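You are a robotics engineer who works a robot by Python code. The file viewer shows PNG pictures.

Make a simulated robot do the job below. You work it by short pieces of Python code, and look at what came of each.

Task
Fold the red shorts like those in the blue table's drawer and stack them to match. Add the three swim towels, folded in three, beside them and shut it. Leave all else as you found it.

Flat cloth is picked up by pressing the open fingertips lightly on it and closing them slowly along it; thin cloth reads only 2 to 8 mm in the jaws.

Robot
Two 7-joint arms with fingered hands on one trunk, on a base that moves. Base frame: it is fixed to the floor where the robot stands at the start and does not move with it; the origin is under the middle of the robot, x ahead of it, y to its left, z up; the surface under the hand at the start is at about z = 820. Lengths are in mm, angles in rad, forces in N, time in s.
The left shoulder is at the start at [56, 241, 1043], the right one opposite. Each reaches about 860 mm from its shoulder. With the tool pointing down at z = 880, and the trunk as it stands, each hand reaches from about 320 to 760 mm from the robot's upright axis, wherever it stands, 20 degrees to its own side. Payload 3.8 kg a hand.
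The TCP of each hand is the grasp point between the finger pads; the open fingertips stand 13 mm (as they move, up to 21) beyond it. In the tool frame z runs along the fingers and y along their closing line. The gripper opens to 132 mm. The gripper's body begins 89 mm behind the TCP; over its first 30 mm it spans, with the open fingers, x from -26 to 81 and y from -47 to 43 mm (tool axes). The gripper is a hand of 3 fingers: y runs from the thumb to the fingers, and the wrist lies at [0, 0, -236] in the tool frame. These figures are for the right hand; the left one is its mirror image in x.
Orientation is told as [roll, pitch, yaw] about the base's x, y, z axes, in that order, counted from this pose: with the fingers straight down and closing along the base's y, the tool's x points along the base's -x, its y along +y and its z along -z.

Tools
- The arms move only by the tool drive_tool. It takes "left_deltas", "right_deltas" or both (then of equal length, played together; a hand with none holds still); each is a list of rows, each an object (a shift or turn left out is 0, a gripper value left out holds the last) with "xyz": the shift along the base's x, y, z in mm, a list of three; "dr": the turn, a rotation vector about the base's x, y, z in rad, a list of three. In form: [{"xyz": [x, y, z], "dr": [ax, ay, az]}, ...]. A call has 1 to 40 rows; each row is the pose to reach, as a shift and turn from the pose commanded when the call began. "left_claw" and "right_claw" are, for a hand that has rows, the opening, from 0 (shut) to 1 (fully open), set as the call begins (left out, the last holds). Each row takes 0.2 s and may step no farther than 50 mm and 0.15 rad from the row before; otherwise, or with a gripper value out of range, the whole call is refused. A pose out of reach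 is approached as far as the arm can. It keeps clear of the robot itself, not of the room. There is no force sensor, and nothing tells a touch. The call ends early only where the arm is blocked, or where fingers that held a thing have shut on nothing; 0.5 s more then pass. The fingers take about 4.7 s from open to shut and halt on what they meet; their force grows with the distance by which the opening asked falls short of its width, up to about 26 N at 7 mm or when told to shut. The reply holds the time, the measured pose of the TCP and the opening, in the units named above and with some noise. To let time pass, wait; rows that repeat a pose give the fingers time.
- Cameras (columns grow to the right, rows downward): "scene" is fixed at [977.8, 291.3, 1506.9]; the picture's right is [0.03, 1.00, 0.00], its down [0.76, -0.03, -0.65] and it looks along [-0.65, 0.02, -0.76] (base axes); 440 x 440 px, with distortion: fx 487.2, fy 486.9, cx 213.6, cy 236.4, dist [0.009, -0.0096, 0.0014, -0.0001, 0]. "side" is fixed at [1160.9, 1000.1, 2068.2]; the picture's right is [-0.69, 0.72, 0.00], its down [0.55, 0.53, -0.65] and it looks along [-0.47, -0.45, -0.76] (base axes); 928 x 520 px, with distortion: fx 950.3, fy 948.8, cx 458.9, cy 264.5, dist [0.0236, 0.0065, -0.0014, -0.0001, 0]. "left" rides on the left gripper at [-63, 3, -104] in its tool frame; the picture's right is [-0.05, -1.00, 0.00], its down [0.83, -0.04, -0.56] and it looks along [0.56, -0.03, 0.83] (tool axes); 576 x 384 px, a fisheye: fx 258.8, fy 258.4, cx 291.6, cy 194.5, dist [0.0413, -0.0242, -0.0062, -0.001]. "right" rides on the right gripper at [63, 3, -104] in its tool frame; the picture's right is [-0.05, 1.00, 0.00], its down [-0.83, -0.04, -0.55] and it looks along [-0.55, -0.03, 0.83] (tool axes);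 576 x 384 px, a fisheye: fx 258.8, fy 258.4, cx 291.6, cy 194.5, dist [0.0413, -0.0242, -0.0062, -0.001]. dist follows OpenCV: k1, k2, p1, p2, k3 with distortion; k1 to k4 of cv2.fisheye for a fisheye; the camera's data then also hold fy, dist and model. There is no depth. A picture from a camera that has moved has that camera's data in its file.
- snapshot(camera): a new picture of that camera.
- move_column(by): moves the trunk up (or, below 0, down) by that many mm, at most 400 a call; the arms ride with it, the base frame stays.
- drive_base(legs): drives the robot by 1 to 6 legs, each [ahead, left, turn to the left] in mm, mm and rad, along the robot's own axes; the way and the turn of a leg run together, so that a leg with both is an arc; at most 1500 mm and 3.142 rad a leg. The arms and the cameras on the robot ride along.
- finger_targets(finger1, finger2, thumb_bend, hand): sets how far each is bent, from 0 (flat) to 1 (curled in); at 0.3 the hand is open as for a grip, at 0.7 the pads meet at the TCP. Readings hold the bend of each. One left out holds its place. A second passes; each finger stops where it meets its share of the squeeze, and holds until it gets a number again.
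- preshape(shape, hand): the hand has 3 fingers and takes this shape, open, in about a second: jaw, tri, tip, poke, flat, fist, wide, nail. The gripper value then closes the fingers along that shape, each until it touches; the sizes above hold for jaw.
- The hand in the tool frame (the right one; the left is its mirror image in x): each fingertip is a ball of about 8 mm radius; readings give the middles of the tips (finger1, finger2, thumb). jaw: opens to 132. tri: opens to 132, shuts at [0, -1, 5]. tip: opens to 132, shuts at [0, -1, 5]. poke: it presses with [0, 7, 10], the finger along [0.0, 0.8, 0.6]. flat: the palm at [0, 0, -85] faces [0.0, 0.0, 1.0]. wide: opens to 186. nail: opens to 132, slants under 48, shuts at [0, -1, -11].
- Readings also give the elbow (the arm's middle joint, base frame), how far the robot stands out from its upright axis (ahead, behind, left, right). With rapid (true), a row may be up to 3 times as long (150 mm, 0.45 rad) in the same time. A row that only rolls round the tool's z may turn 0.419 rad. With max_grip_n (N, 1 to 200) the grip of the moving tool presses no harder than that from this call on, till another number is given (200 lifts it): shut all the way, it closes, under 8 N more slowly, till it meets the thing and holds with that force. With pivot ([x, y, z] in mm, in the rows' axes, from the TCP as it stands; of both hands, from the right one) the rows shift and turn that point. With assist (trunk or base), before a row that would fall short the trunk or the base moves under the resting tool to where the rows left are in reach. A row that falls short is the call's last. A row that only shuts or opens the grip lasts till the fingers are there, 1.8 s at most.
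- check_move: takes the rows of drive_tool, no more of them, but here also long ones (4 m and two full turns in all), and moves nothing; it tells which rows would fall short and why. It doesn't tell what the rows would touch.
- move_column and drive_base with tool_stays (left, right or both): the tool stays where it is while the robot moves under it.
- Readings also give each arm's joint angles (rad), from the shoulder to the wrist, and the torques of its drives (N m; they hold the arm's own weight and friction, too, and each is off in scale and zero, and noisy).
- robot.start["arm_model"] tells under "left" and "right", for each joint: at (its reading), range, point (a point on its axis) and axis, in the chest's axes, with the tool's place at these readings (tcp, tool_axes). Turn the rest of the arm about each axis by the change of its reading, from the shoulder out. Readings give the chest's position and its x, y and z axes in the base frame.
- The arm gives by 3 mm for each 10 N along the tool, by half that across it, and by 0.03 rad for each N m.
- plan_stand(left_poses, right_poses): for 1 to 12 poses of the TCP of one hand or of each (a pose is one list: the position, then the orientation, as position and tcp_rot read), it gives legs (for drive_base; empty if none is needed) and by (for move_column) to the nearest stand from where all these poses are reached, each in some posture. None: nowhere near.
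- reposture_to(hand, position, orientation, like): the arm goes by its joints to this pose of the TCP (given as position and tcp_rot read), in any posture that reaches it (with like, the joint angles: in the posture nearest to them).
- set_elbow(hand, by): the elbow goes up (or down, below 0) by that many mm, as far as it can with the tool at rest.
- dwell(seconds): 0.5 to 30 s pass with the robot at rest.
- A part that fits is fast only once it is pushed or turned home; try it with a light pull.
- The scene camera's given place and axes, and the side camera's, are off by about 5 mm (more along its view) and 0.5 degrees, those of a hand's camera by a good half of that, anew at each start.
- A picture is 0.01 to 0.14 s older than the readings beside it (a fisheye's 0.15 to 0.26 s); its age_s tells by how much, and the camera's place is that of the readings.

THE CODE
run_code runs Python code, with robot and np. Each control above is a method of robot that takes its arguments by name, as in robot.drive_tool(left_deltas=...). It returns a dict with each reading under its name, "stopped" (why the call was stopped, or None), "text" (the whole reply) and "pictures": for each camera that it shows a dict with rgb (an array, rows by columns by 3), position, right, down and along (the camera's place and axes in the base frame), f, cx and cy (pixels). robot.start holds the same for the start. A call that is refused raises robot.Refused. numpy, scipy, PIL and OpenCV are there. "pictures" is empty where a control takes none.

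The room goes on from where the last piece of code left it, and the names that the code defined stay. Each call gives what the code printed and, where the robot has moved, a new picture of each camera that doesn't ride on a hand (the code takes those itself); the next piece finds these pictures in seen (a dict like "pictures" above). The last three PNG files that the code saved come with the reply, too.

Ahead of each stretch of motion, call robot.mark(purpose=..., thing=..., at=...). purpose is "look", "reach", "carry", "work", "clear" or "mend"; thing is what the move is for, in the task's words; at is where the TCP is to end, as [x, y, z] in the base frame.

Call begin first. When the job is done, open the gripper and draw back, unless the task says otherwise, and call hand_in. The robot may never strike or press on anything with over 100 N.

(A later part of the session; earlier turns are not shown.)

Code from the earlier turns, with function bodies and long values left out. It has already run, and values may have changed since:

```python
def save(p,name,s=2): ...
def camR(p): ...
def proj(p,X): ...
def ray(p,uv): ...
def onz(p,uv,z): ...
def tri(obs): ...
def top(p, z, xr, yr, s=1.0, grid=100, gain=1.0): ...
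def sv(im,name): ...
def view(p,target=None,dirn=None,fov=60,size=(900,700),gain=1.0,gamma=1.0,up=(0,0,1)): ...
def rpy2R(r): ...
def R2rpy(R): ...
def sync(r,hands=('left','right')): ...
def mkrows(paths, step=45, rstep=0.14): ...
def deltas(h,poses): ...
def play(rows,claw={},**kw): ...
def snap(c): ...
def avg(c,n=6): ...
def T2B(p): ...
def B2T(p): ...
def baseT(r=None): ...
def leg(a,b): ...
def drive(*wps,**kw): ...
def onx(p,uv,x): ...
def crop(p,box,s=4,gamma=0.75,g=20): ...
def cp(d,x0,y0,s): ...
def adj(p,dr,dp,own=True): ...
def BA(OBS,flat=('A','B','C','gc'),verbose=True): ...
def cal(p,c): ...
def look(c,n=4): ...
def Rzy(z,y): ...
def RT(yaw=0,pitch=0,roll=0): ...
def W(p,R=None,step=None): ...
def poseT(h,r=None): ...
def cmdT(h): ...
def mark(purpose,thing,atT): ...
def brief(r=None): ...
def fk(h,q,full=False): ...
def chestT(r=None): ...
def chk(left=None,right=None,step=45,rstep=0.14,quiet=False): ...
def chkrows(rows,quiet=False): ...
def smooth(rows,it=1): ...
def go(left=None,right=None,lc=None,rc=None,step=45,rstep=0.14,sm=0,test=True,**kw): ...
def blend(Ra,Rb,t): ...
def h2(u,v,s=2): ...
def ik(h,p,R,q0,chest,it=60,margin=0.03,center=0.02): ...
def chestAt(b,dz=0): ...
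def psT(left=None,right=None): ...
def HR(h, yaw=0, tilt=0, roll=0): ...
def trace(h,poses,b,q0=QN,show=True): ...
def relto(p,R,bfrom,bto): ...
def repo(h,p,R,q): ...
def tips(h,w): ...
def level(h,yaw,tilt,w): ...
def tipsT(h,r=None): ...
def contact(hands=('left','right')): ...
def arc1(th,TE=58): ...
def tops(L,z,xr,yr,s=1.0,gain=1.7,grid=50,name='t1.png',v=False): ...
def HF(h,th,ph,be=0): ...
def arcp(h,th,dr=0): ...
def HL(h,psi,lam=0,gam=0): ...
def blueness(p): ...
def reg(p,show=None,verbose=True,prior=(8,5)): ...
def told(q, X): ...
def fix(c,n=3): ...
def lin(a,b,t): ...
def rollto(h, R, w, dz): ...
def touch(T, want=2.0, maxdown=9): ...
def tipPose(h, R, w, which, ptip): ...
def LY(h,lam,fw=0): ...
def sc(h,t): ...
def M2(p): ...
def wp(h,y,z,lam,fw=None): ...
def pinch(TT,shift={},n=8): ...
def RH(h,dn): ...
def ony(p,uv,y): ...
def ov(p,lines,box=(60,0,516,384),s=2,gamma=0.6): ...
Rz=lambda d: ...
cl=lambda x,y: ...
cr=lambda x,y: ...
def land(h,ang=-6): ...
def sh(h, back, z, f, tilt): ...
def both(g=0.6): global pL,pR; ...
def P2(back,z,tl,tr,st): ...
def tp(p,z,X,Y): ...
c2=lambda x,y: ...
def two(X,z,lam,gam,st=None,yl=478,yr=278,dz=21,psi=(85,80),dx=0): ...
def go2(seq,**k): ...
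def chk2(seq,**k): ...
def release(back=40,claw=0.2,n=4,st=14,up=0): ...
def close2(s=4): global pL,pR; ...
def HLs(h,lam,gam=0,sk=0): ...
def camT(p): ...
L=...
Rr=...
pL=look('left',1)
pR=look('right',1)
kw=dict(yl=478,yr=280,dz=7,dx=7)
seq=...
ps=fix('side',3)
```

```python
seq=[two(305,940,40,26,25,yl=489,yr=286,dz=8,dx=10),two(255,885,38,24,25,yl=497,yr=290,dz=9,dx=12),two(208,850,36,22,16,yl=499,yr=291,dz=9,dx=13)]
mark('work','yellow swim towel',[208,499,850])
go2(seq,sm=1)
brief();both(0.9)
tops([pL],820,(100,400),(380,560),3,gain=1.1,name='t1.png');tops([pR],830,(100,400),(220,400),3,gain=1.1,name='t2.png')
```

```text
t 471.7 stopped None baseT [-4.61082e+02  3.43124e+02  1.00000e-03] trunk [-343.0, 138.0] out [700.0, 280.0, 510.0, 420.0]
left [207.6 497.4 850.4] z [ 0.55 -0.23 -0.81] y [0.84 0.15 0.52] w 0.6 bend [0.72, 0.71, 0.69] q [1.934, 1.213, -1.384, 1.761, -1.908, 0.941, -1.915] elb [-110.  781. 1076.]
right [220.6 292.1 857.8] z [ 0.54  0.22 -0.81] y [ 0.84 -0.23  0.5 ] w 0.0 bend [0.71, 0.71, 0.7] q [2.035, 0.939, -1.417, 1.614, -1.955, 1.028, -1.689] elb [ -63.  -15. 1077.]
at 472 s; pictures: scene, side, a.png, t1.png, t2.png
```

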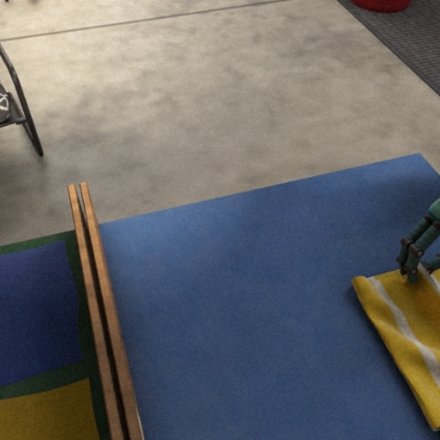

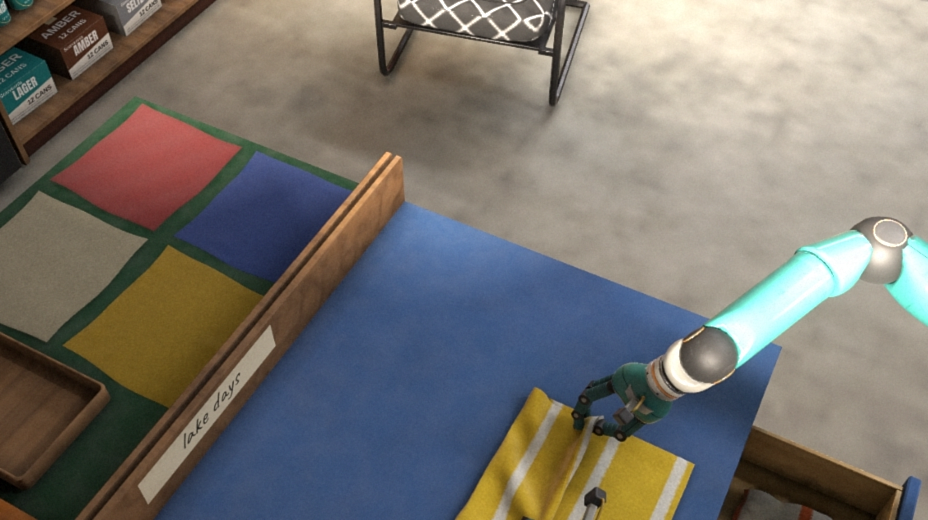

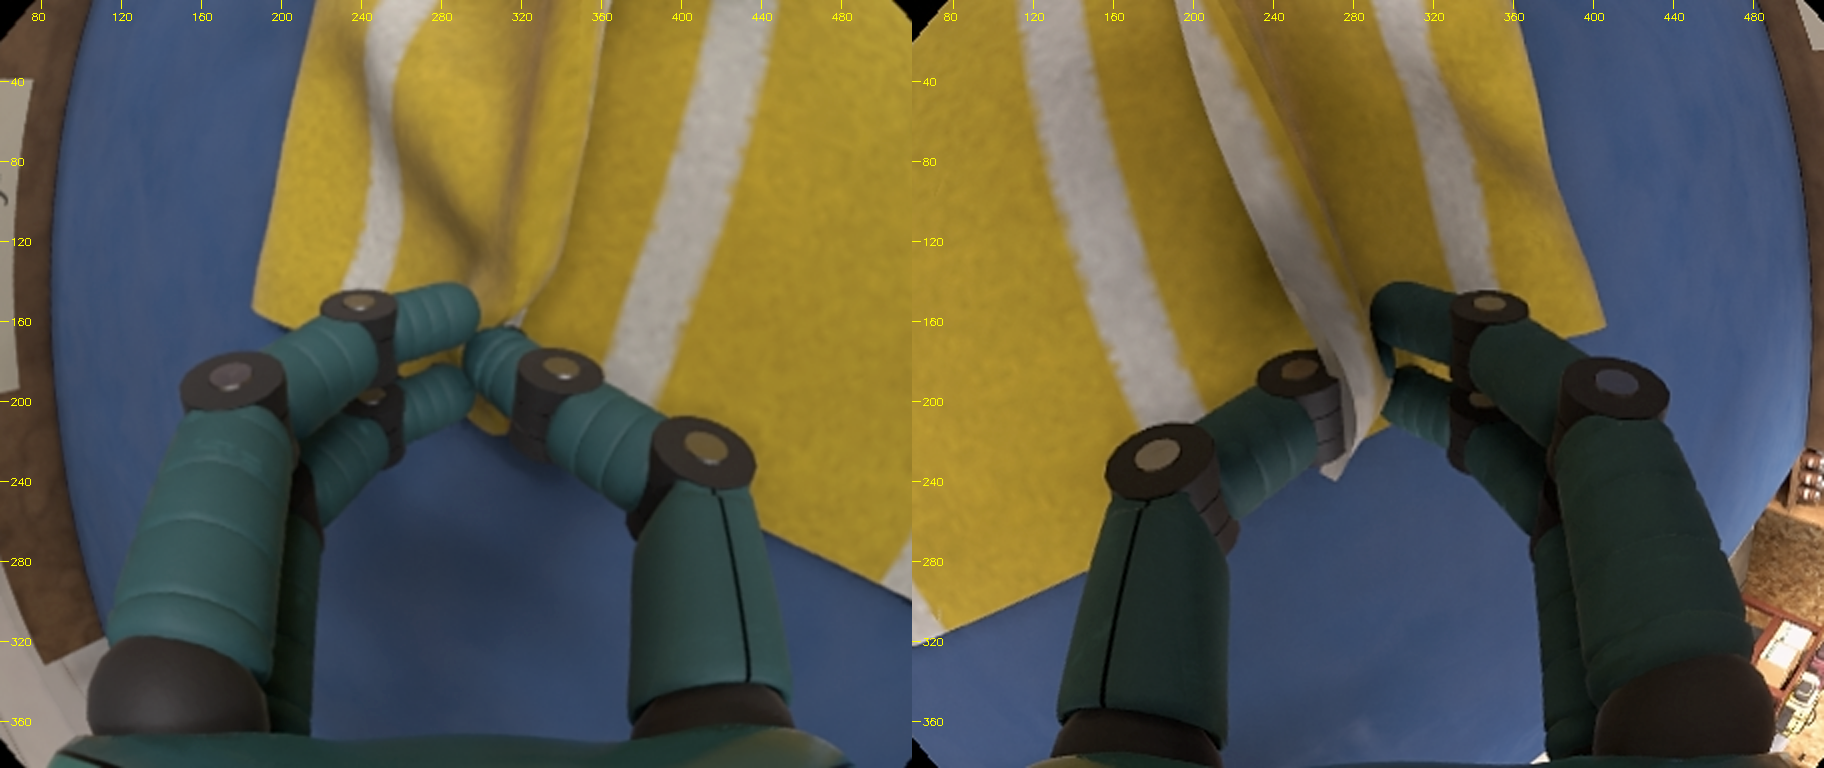

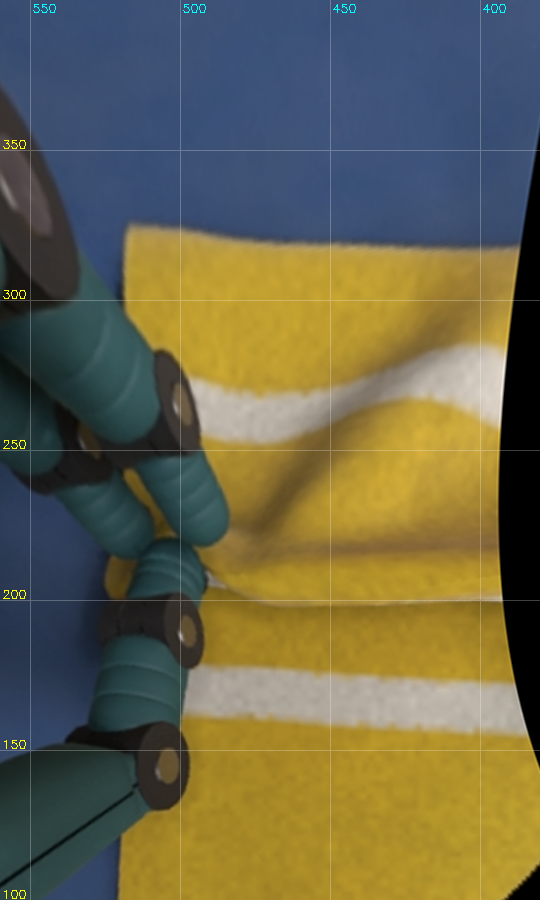

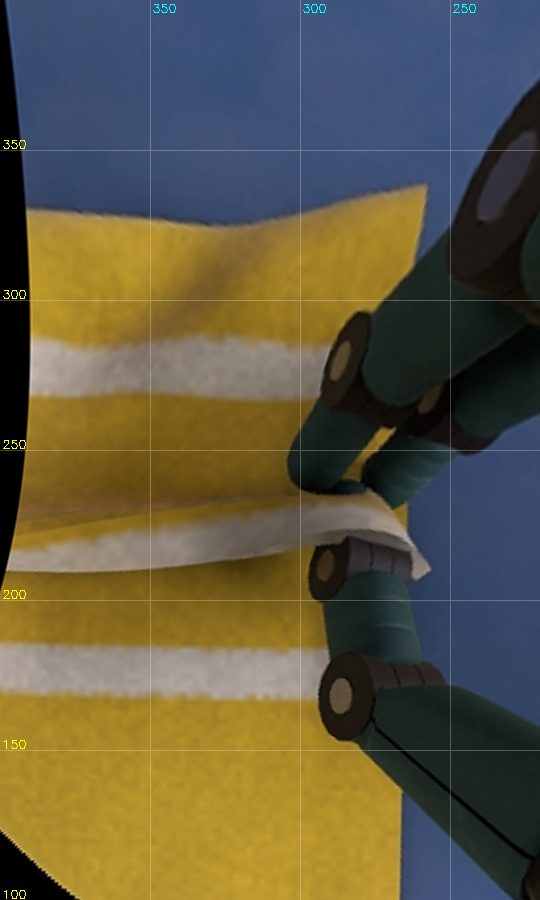

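```python
mark('clear','yellow swim towel',[165,499,880])
H={h:cmdT(h) for h in ('left','right')}
play({h:[W(H[h][0]+[-1.0*(i+1),0,0.6*(i+1)],H[h][1]) for i in range(4)] for h in H},{h:0.16 for h in H})
go(left=[W(H['left'][0]+[-26,4,12],H['left'][1],12),W(H['left'][0]+[-52,4,32],HL('left',86,28,20),18)],right=[W(H['right'][0]+[-26,-4,12],H['right'][1],12),W(H['right'][0]+[-52,-4,32],HL('right',83,28,20),18)],sm=1)
w=42
RNL,oL=rollto('left',HR('left',-90,0,0),w,3.2);RNR,oR=rollto('right',HR('right',90,0,0),w,3.2)
TT={'left':[np.array([69,496,814-oL.min()]),RNL],'right':[np.array([79,292,823.5-oR.min()]),RNR]}
mark('reach','yellow swim towel',TT['left'][0])
go(left=[W(TT['left'][0]+[8,0,50],RNL,28)],right=[W(TT['right'][0]+[8,0,50],RNR,28)],lc=w/132,rc=w/132)
brief();both(0.9)
tops([pL],817,(0,400),(380,560),2.4,gain=1.1,name='t1.png');tops([pR],826,(0,400),(220,400),2.4,gain=1.1,name='t2.png')
```

```text
t 476.2 stopped None baseT [-4.61082e+02  3.43124e+02  1.00000e-03] trunk [-343.0, 138.0] out [600.0, 280.0, 480.0, 390.0]
left [ 77.5 496.5 879.2] z [ 0.07 -0.   -1.  ] y [ 1.   -0.    0.07] w 40.1 bend [0.57, 0.58, 0.58] q [2.124, 1.147, -1.393, 1.794, -1.433, 1.506, -2.021] elb [ -97.  752. 1118.]
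right [ 88.6 290.8 886.7] z [ 0.07  0.   -1.  ] y [ 1.   -0.    0.07] w 41.5 bend [0.58, 0.57, 0.57] q [2.187, 0.86, -1.389, 1.604, -1.435, 1.539, -1.913] elb [ -57.   20. 1118.]
at 476 s; pictures: scene, side, a.png, t1.png, t2.png
```

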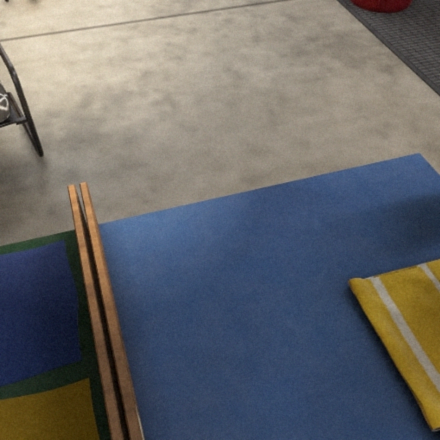

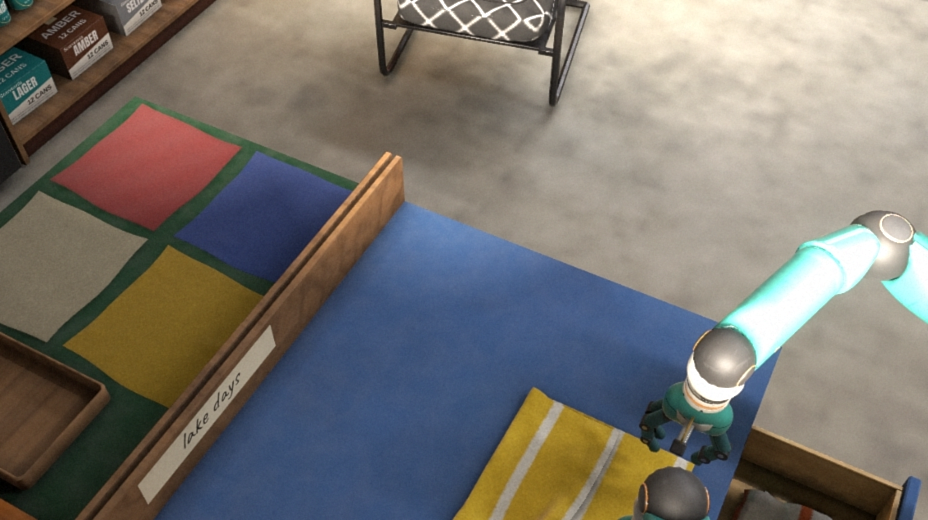

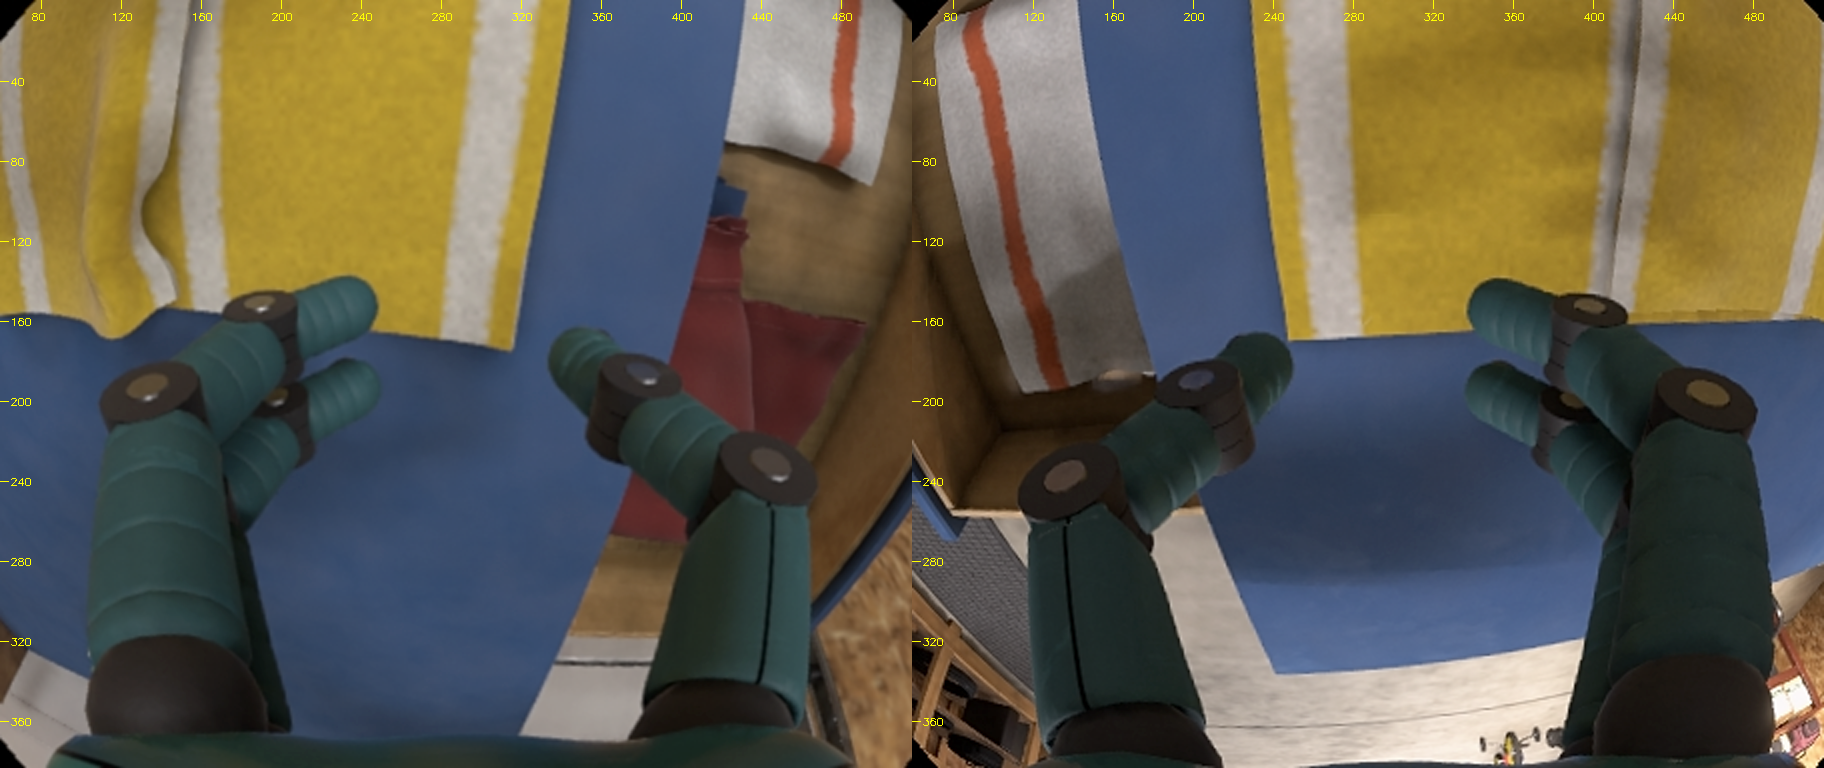

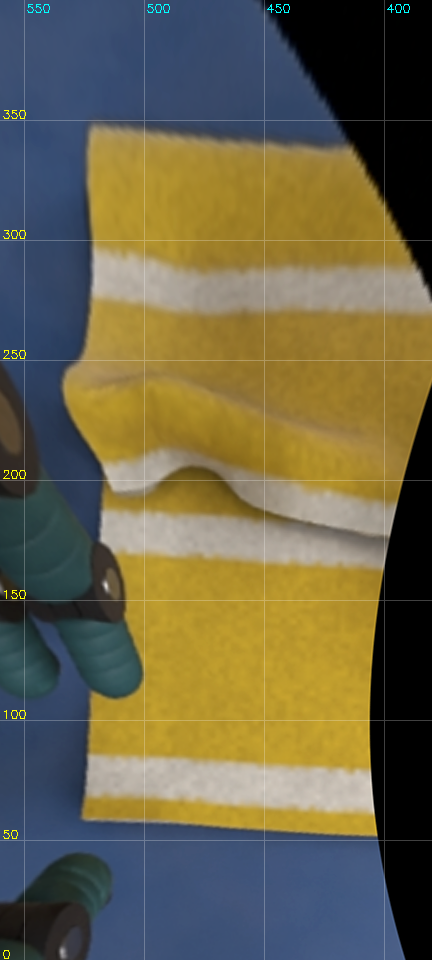

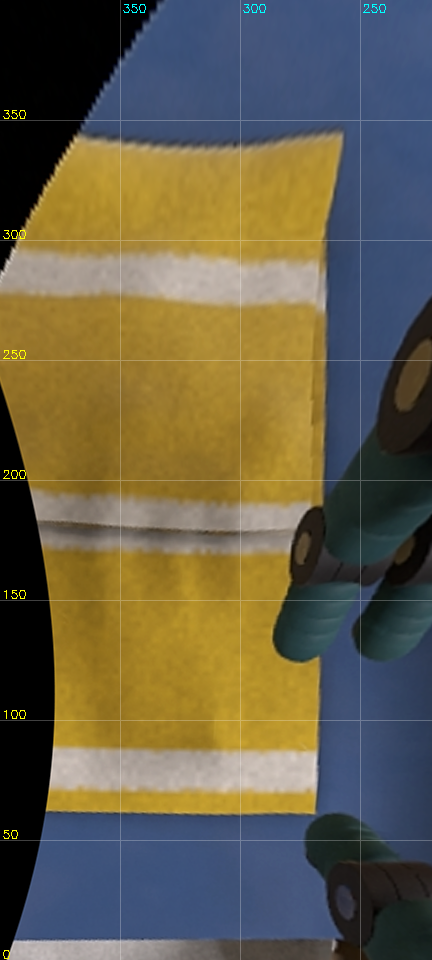

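```python
TT['left'][0][:2]=[75,500];TT['right'][0][:2]=[79,293]
go(left=[W(TT['left'][0]+[0,0,12],RNL,20),W(*TT['left'],7)],right=[W(TT['right'][0]+[0,0,12],RNR,20),W(*TT['right'],7)])
touch(TT)
pinch(TT,{'left':[8,0,0],'right':[8,0,0]},n=9)
im1=close2()
mark('work','yellow swim towel',[135,499,912])
go(left=[W([84,500,848],RNL,10),W([100,500,880],HL('left',90,8,10),22),W([135,499,910],HL('left',90,14,15),25)],
   right=[W([89,293,857],RNR,10),W([107,292,889],HL('right',90,8,10),22),W([143,292,919],HL('right',90,14,15),25)],sm=1)
brief();both(0.9);sv(im1,'b.png')
```

```text
{'left': (array([ 75. , 500. , 828.2]), np.float64(2.8)), 'right': (array([ 79. , 293. , 837.7]), np.float64(1.7))}
t 481.6 stopped None baseT [-4.61082e+02  3.43124e+02  1.00000e-03] trunk [-343.0, 138.0] out [640.0, 280.0, 480.0, 390.0]
left [136.2 499.5 910.9] z [ 0.23 -0.06 -0.97] y [0.97 0.01 0.23] w 0.0 bend [0.7, 0.7, 0.7] q [2.173, 1.161, -1.393, 1.693, -1.497, 1.417, -2.112] elb [-100.  752. 1127.]
right [144.9 290.9 918.3] z [ 0.24  0.06 -0.97] y [ 0.97 -0.01  0.24] w 0.0 bend [0.69, 0.69, 0.7] q [2.225, 0.878, -1.375, 1.527, -1.529, 1.463, -1.991] elb [ -60.   18. 1127.]
at 482 s; pictures: scene, side, a.png, b.png
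```

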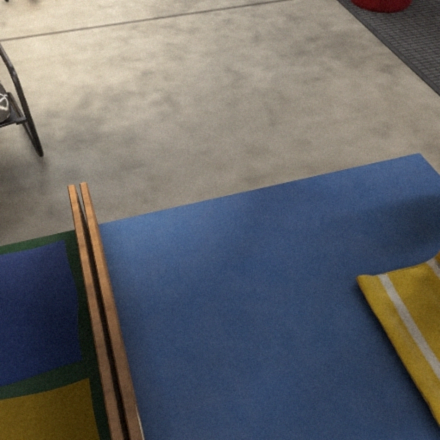

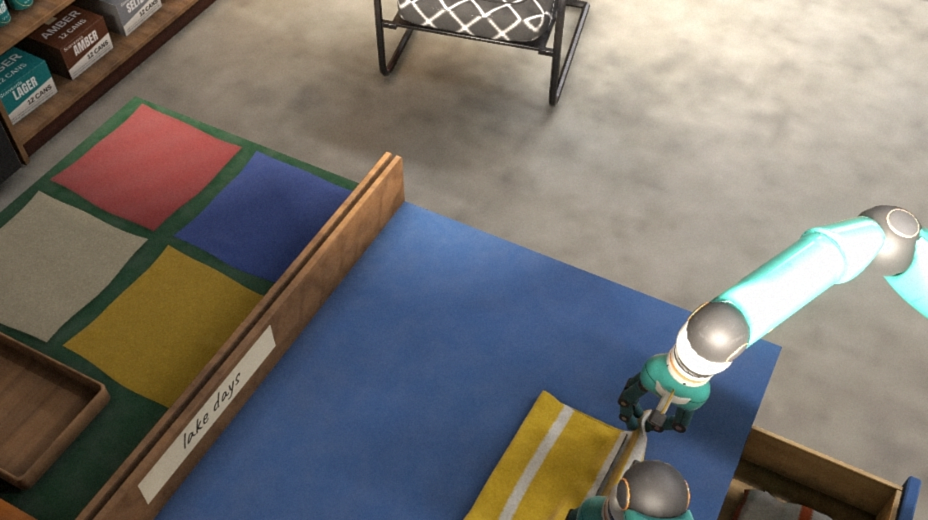

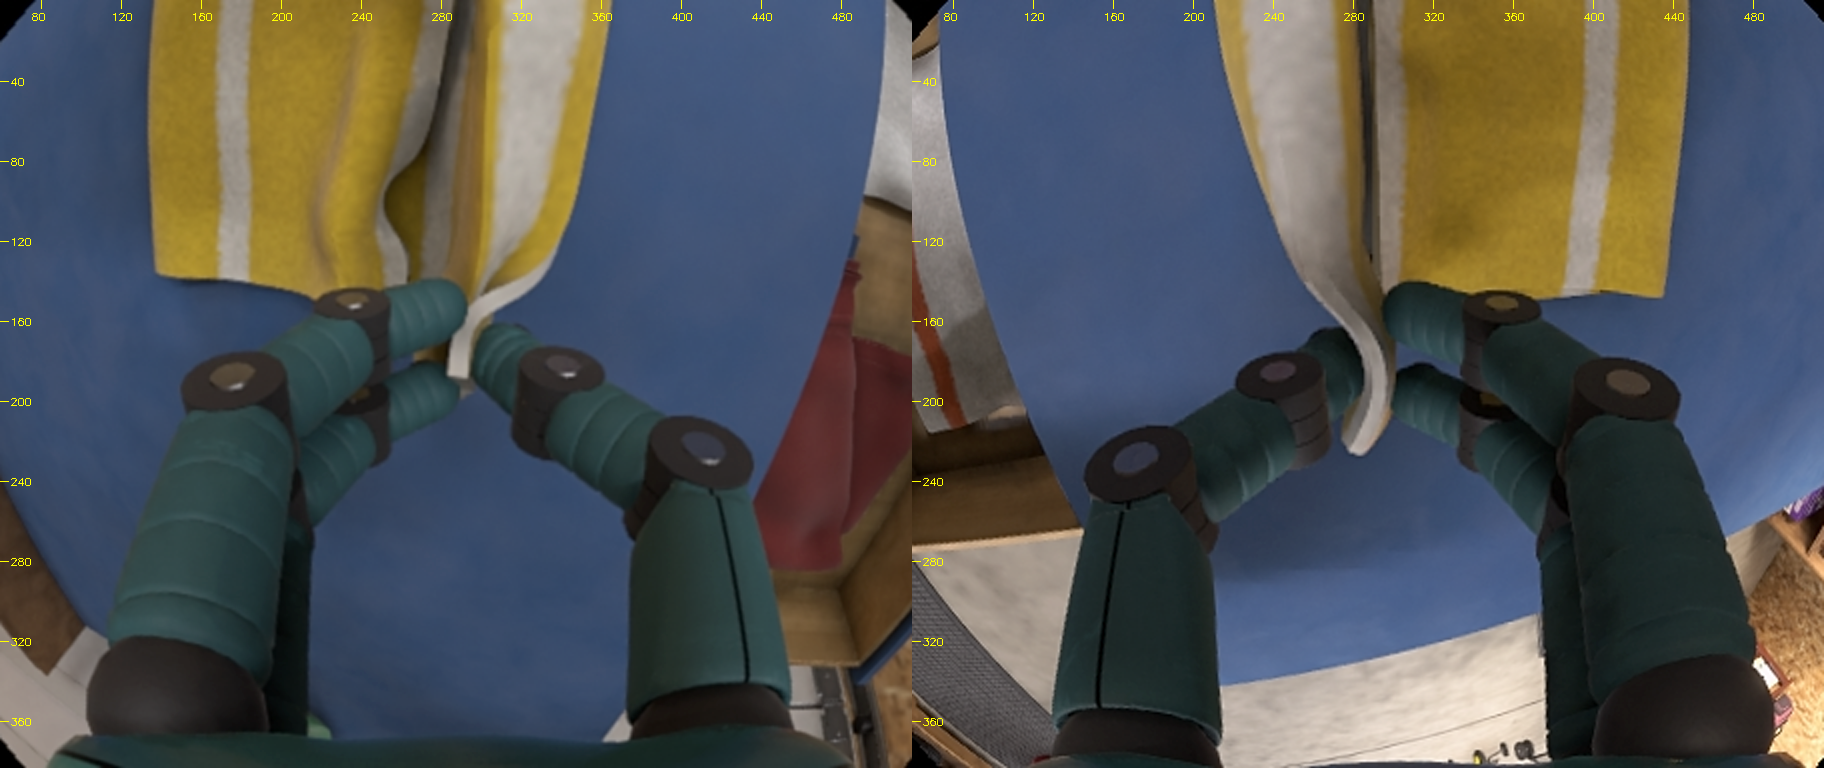

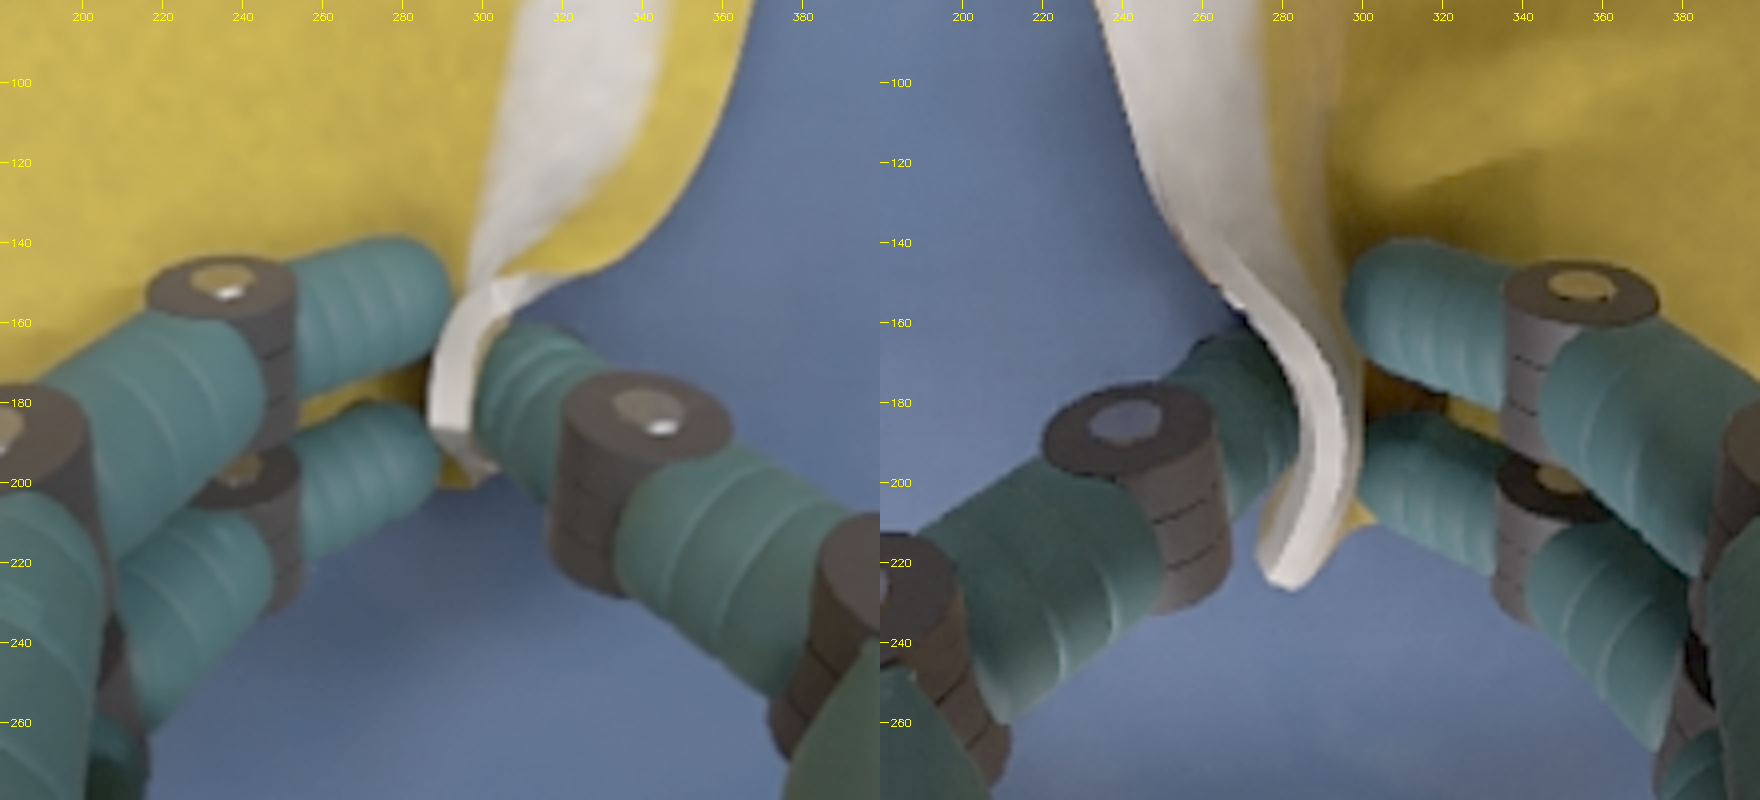

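```python
print(onz(pL,cl(157,272),826),onz(pL,cl(150,100),824),onz(pL,cl(440,50),820),'|',onz(pR,cr(1663,296),835),onz(pR,cr(1688,100),833),onz(pR,cr(1378,150),830))
ps=fix('side',3);pc=fix('scene',3)
print(onz(ps,[(543,391)],832),onz(pc,[(359,275)],832))
```

```text
[[314.85725749 518.31690489 826.        ]] [[310.52886854 429.55038533 824.        ]] [[167.71679764 417.70430111 820.        ]] | [[311.39810266 261.48458569 835.        ]] [[317.56276125 359.3040375  833.        ]] [[169.40823348 332.74302748 830.        ]]
[[299.835048   261.99353846 832.        ]] [[291.17994174 260.8234765  832.        ]]
at 482 s; pictures: none, as the robot has not moved
```

```python
L=[W([180,499,916],HL('left',90,18,15),26),W([232,499,892],HL('left',90,22,15),26),W([262,499,866],HL('left',90,23,15),20),W([272,499,850],HL('left',90,23,15),10)]
Rr=[W([186,291,925],HL('right',90,18,15),26),W([236,290,901],HL('right',90,22,15),26),W([264,289,875],HL('right',90,23,15),20),W([274,289,858],HL('right',90,23,15),10)]
mark('work','yellow swim towel',[272,499,850])
go(left=L,right=Rr,sm=1)
brief();both(0.9)
```

```text
t 484.2 stopped None baseT [-4.61082e+02  3.43124e+02  1.00000e-03] trunk [-343.0, 138.0] out [760.0, 280.0, 420.0, 340.0]
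left [272.4 499.2 850. ] z [ 0.38 -0.1  -0.92] y [0.93 0.02 0.38] w 0.0 bend [0.7, 0.69, 0.7] q [2.033, 0.92, -1.398, 1.185, -1.641, 1.171, -2.389] elb [ -61.  695. 1076.]
right [275.2 288.7 856.1] z [ 0.38  0.1  -0.92] y [ 0.93 -0.02  0.38] w 0.0 bend [0.69, 0.69, 0.7] q [2.105, 0.674, -1.414, 1.023, -1.667, 1.21, -2.292] elb [ -41.   72. 1078.]
at 484 s; pictures: scene, side, a.png
```

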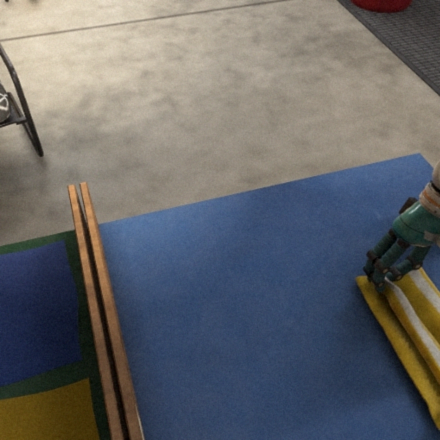

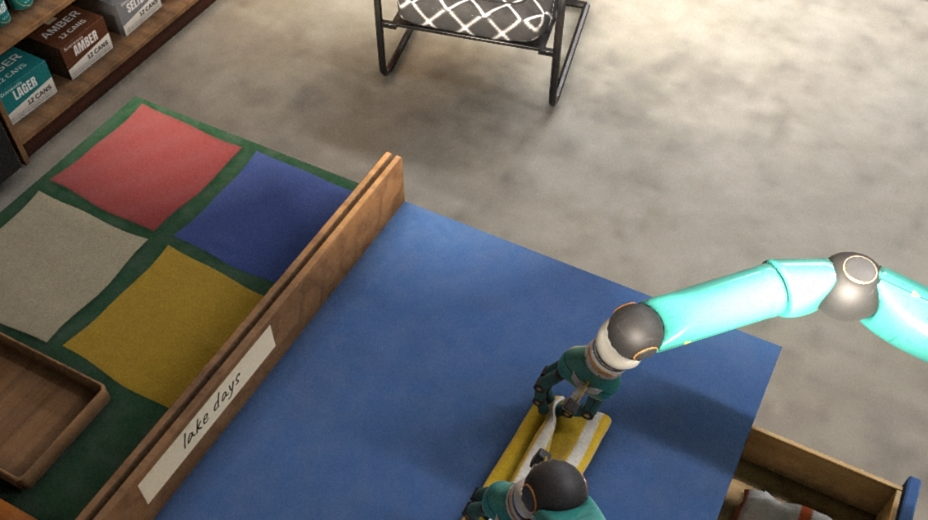

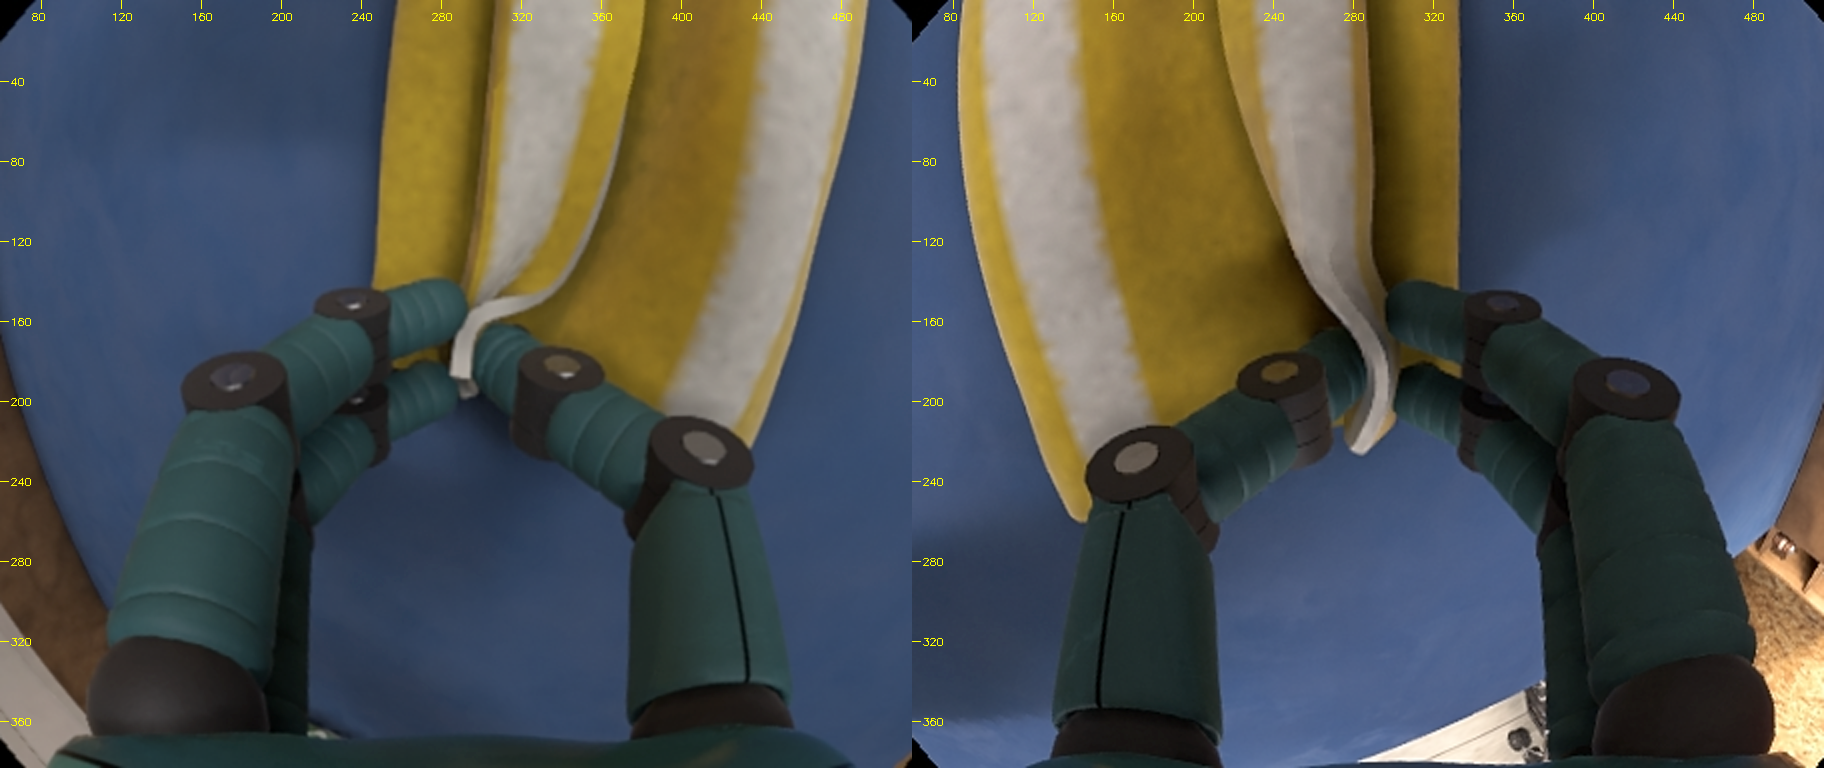

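```python
mark('clear','yellow swim towel',[255,505,920])
H={h:cmdT(h) for h in ('left','right')}
play({h:[W(H[h][0]+[1.2*(i+1),0,0.7*(i+1)],H[h][1]) for i in range(4)] for h in H},{h:0.17 for h in H})
L=[W(H['left'][0]+[10,3,33],H['left'][1],14),W([255,505,918],HR('left',-45,14,0),25)]
Rr=[W(H['right'][0]+[10,-3,33],H['right'][1],14),W([257,280,927],HR('right',45,14,-8),25)]
print(chk(left=L,right=Rr))
go(left=L,right=Rr,lc=0.3,rc=0.3,sm=1)
brief();both(1.0)
tops([pL],828,(120,360),(380,560),3,gain=1.1,name='t1.png');tops([pR],837,(120,360),(220,400),3,gain=1.1,name='t2.png')
```

```text
9 rows: every row is in reach
True
t 487.9 stopped None baseT [-4.61082e+02  3.43124e+02  1.00000e-03] trunk [-343.0, 138.0] out [760.0, 280.0, 390.0, 320.0]
left [255.4 505.3 918.8] z [ 0.18 -0.17 -0.97] y [0.7  0.71 0.  ] w 38.6 bend [0.58, 0.58, 0.58] q [2.138, 0.855, -1.314, 0.899, -1.414, 1.468, -1.826] elb [ -55.  669. 1104.]
right [258.8 279.6 926.4] z [ 0.26  0.08 -0.96] y [ 0.7  -0.7   0.14] w 39.7 bend [0.58, 0.58, 0.58] q [2.217, 0.648, -1.356, 0.876, -1.548, 1.44, -1.646] elb [ -45.   88. 1113.]
at 488 s; pictures: scene, side, a.png, t1.png, t2.png
```

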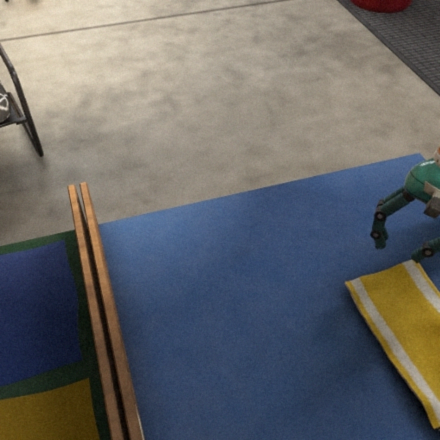

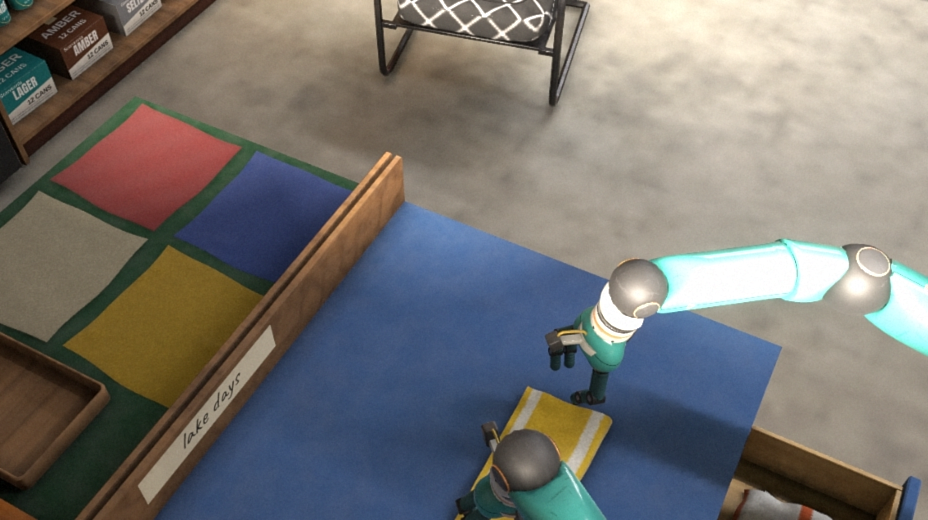

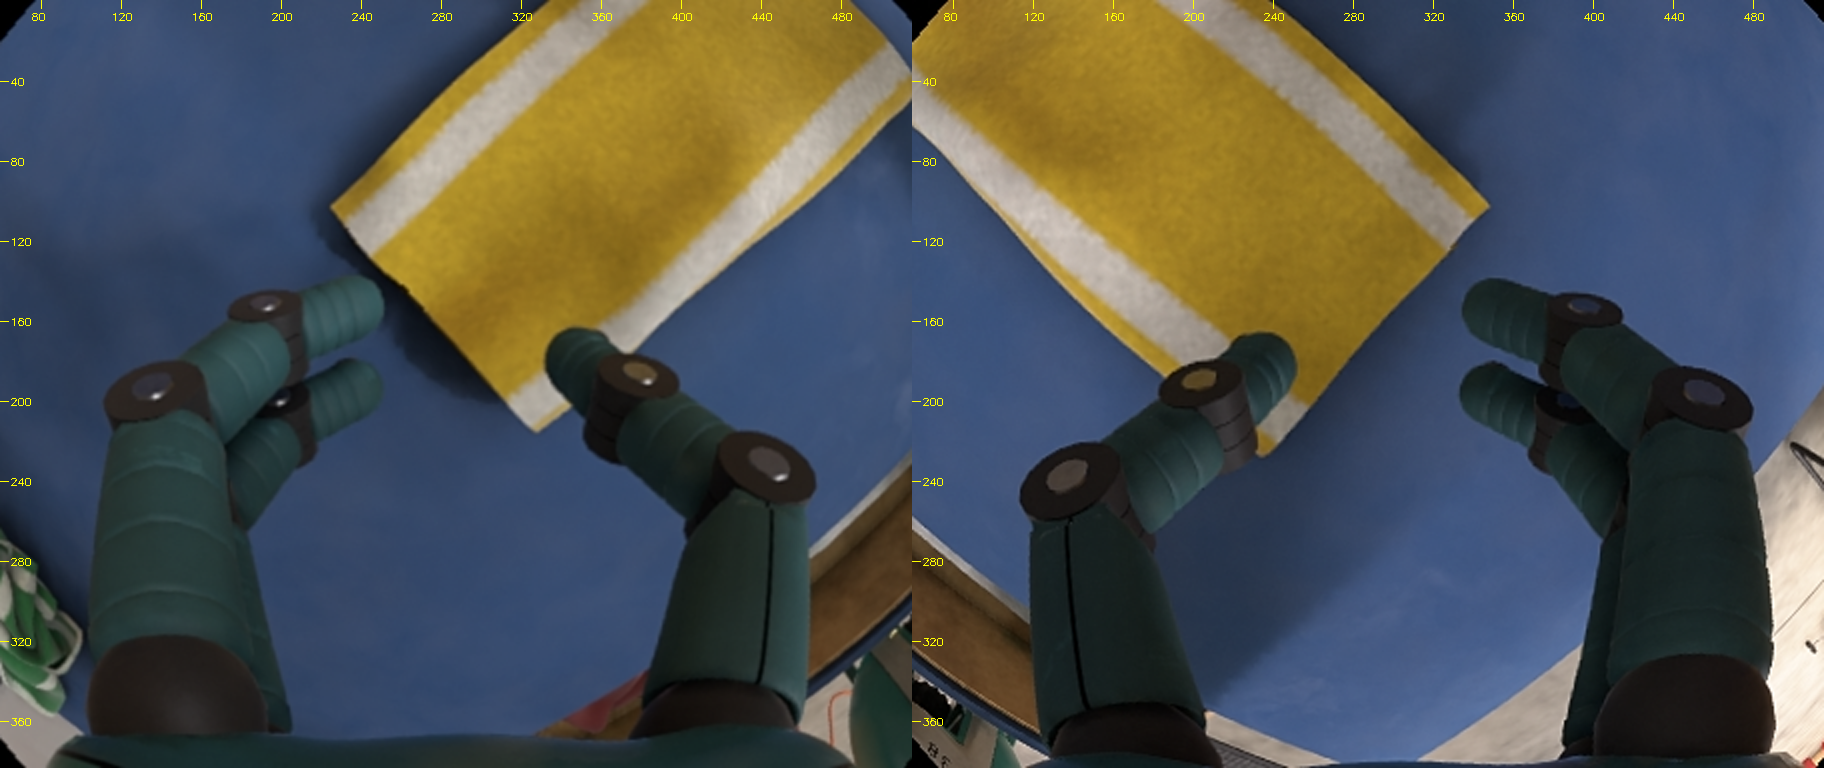

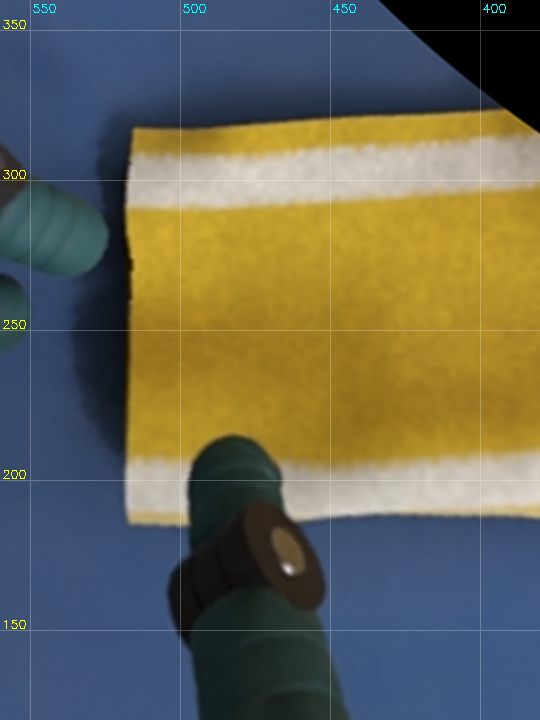

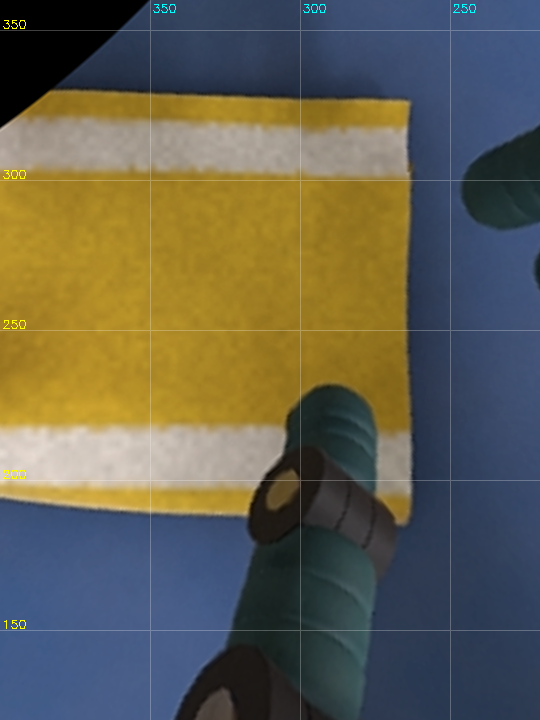

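```python
ps=fix('side',4);pc=fix('scene',4)
sv(np.hstack([crop(ps,(470,370,630,520),6,0.8,20),crop(pc,(330,250,440,400),6,0.8,20)]),'b.png')
sv(np.hstack([crop(pL,(200,0,520,240),3,0.8,40),crop(pR,(40,0,360,240),3,0.8,40)]),'c.png')
```

```text
at 488 s; pictures: b.png, c.png
```

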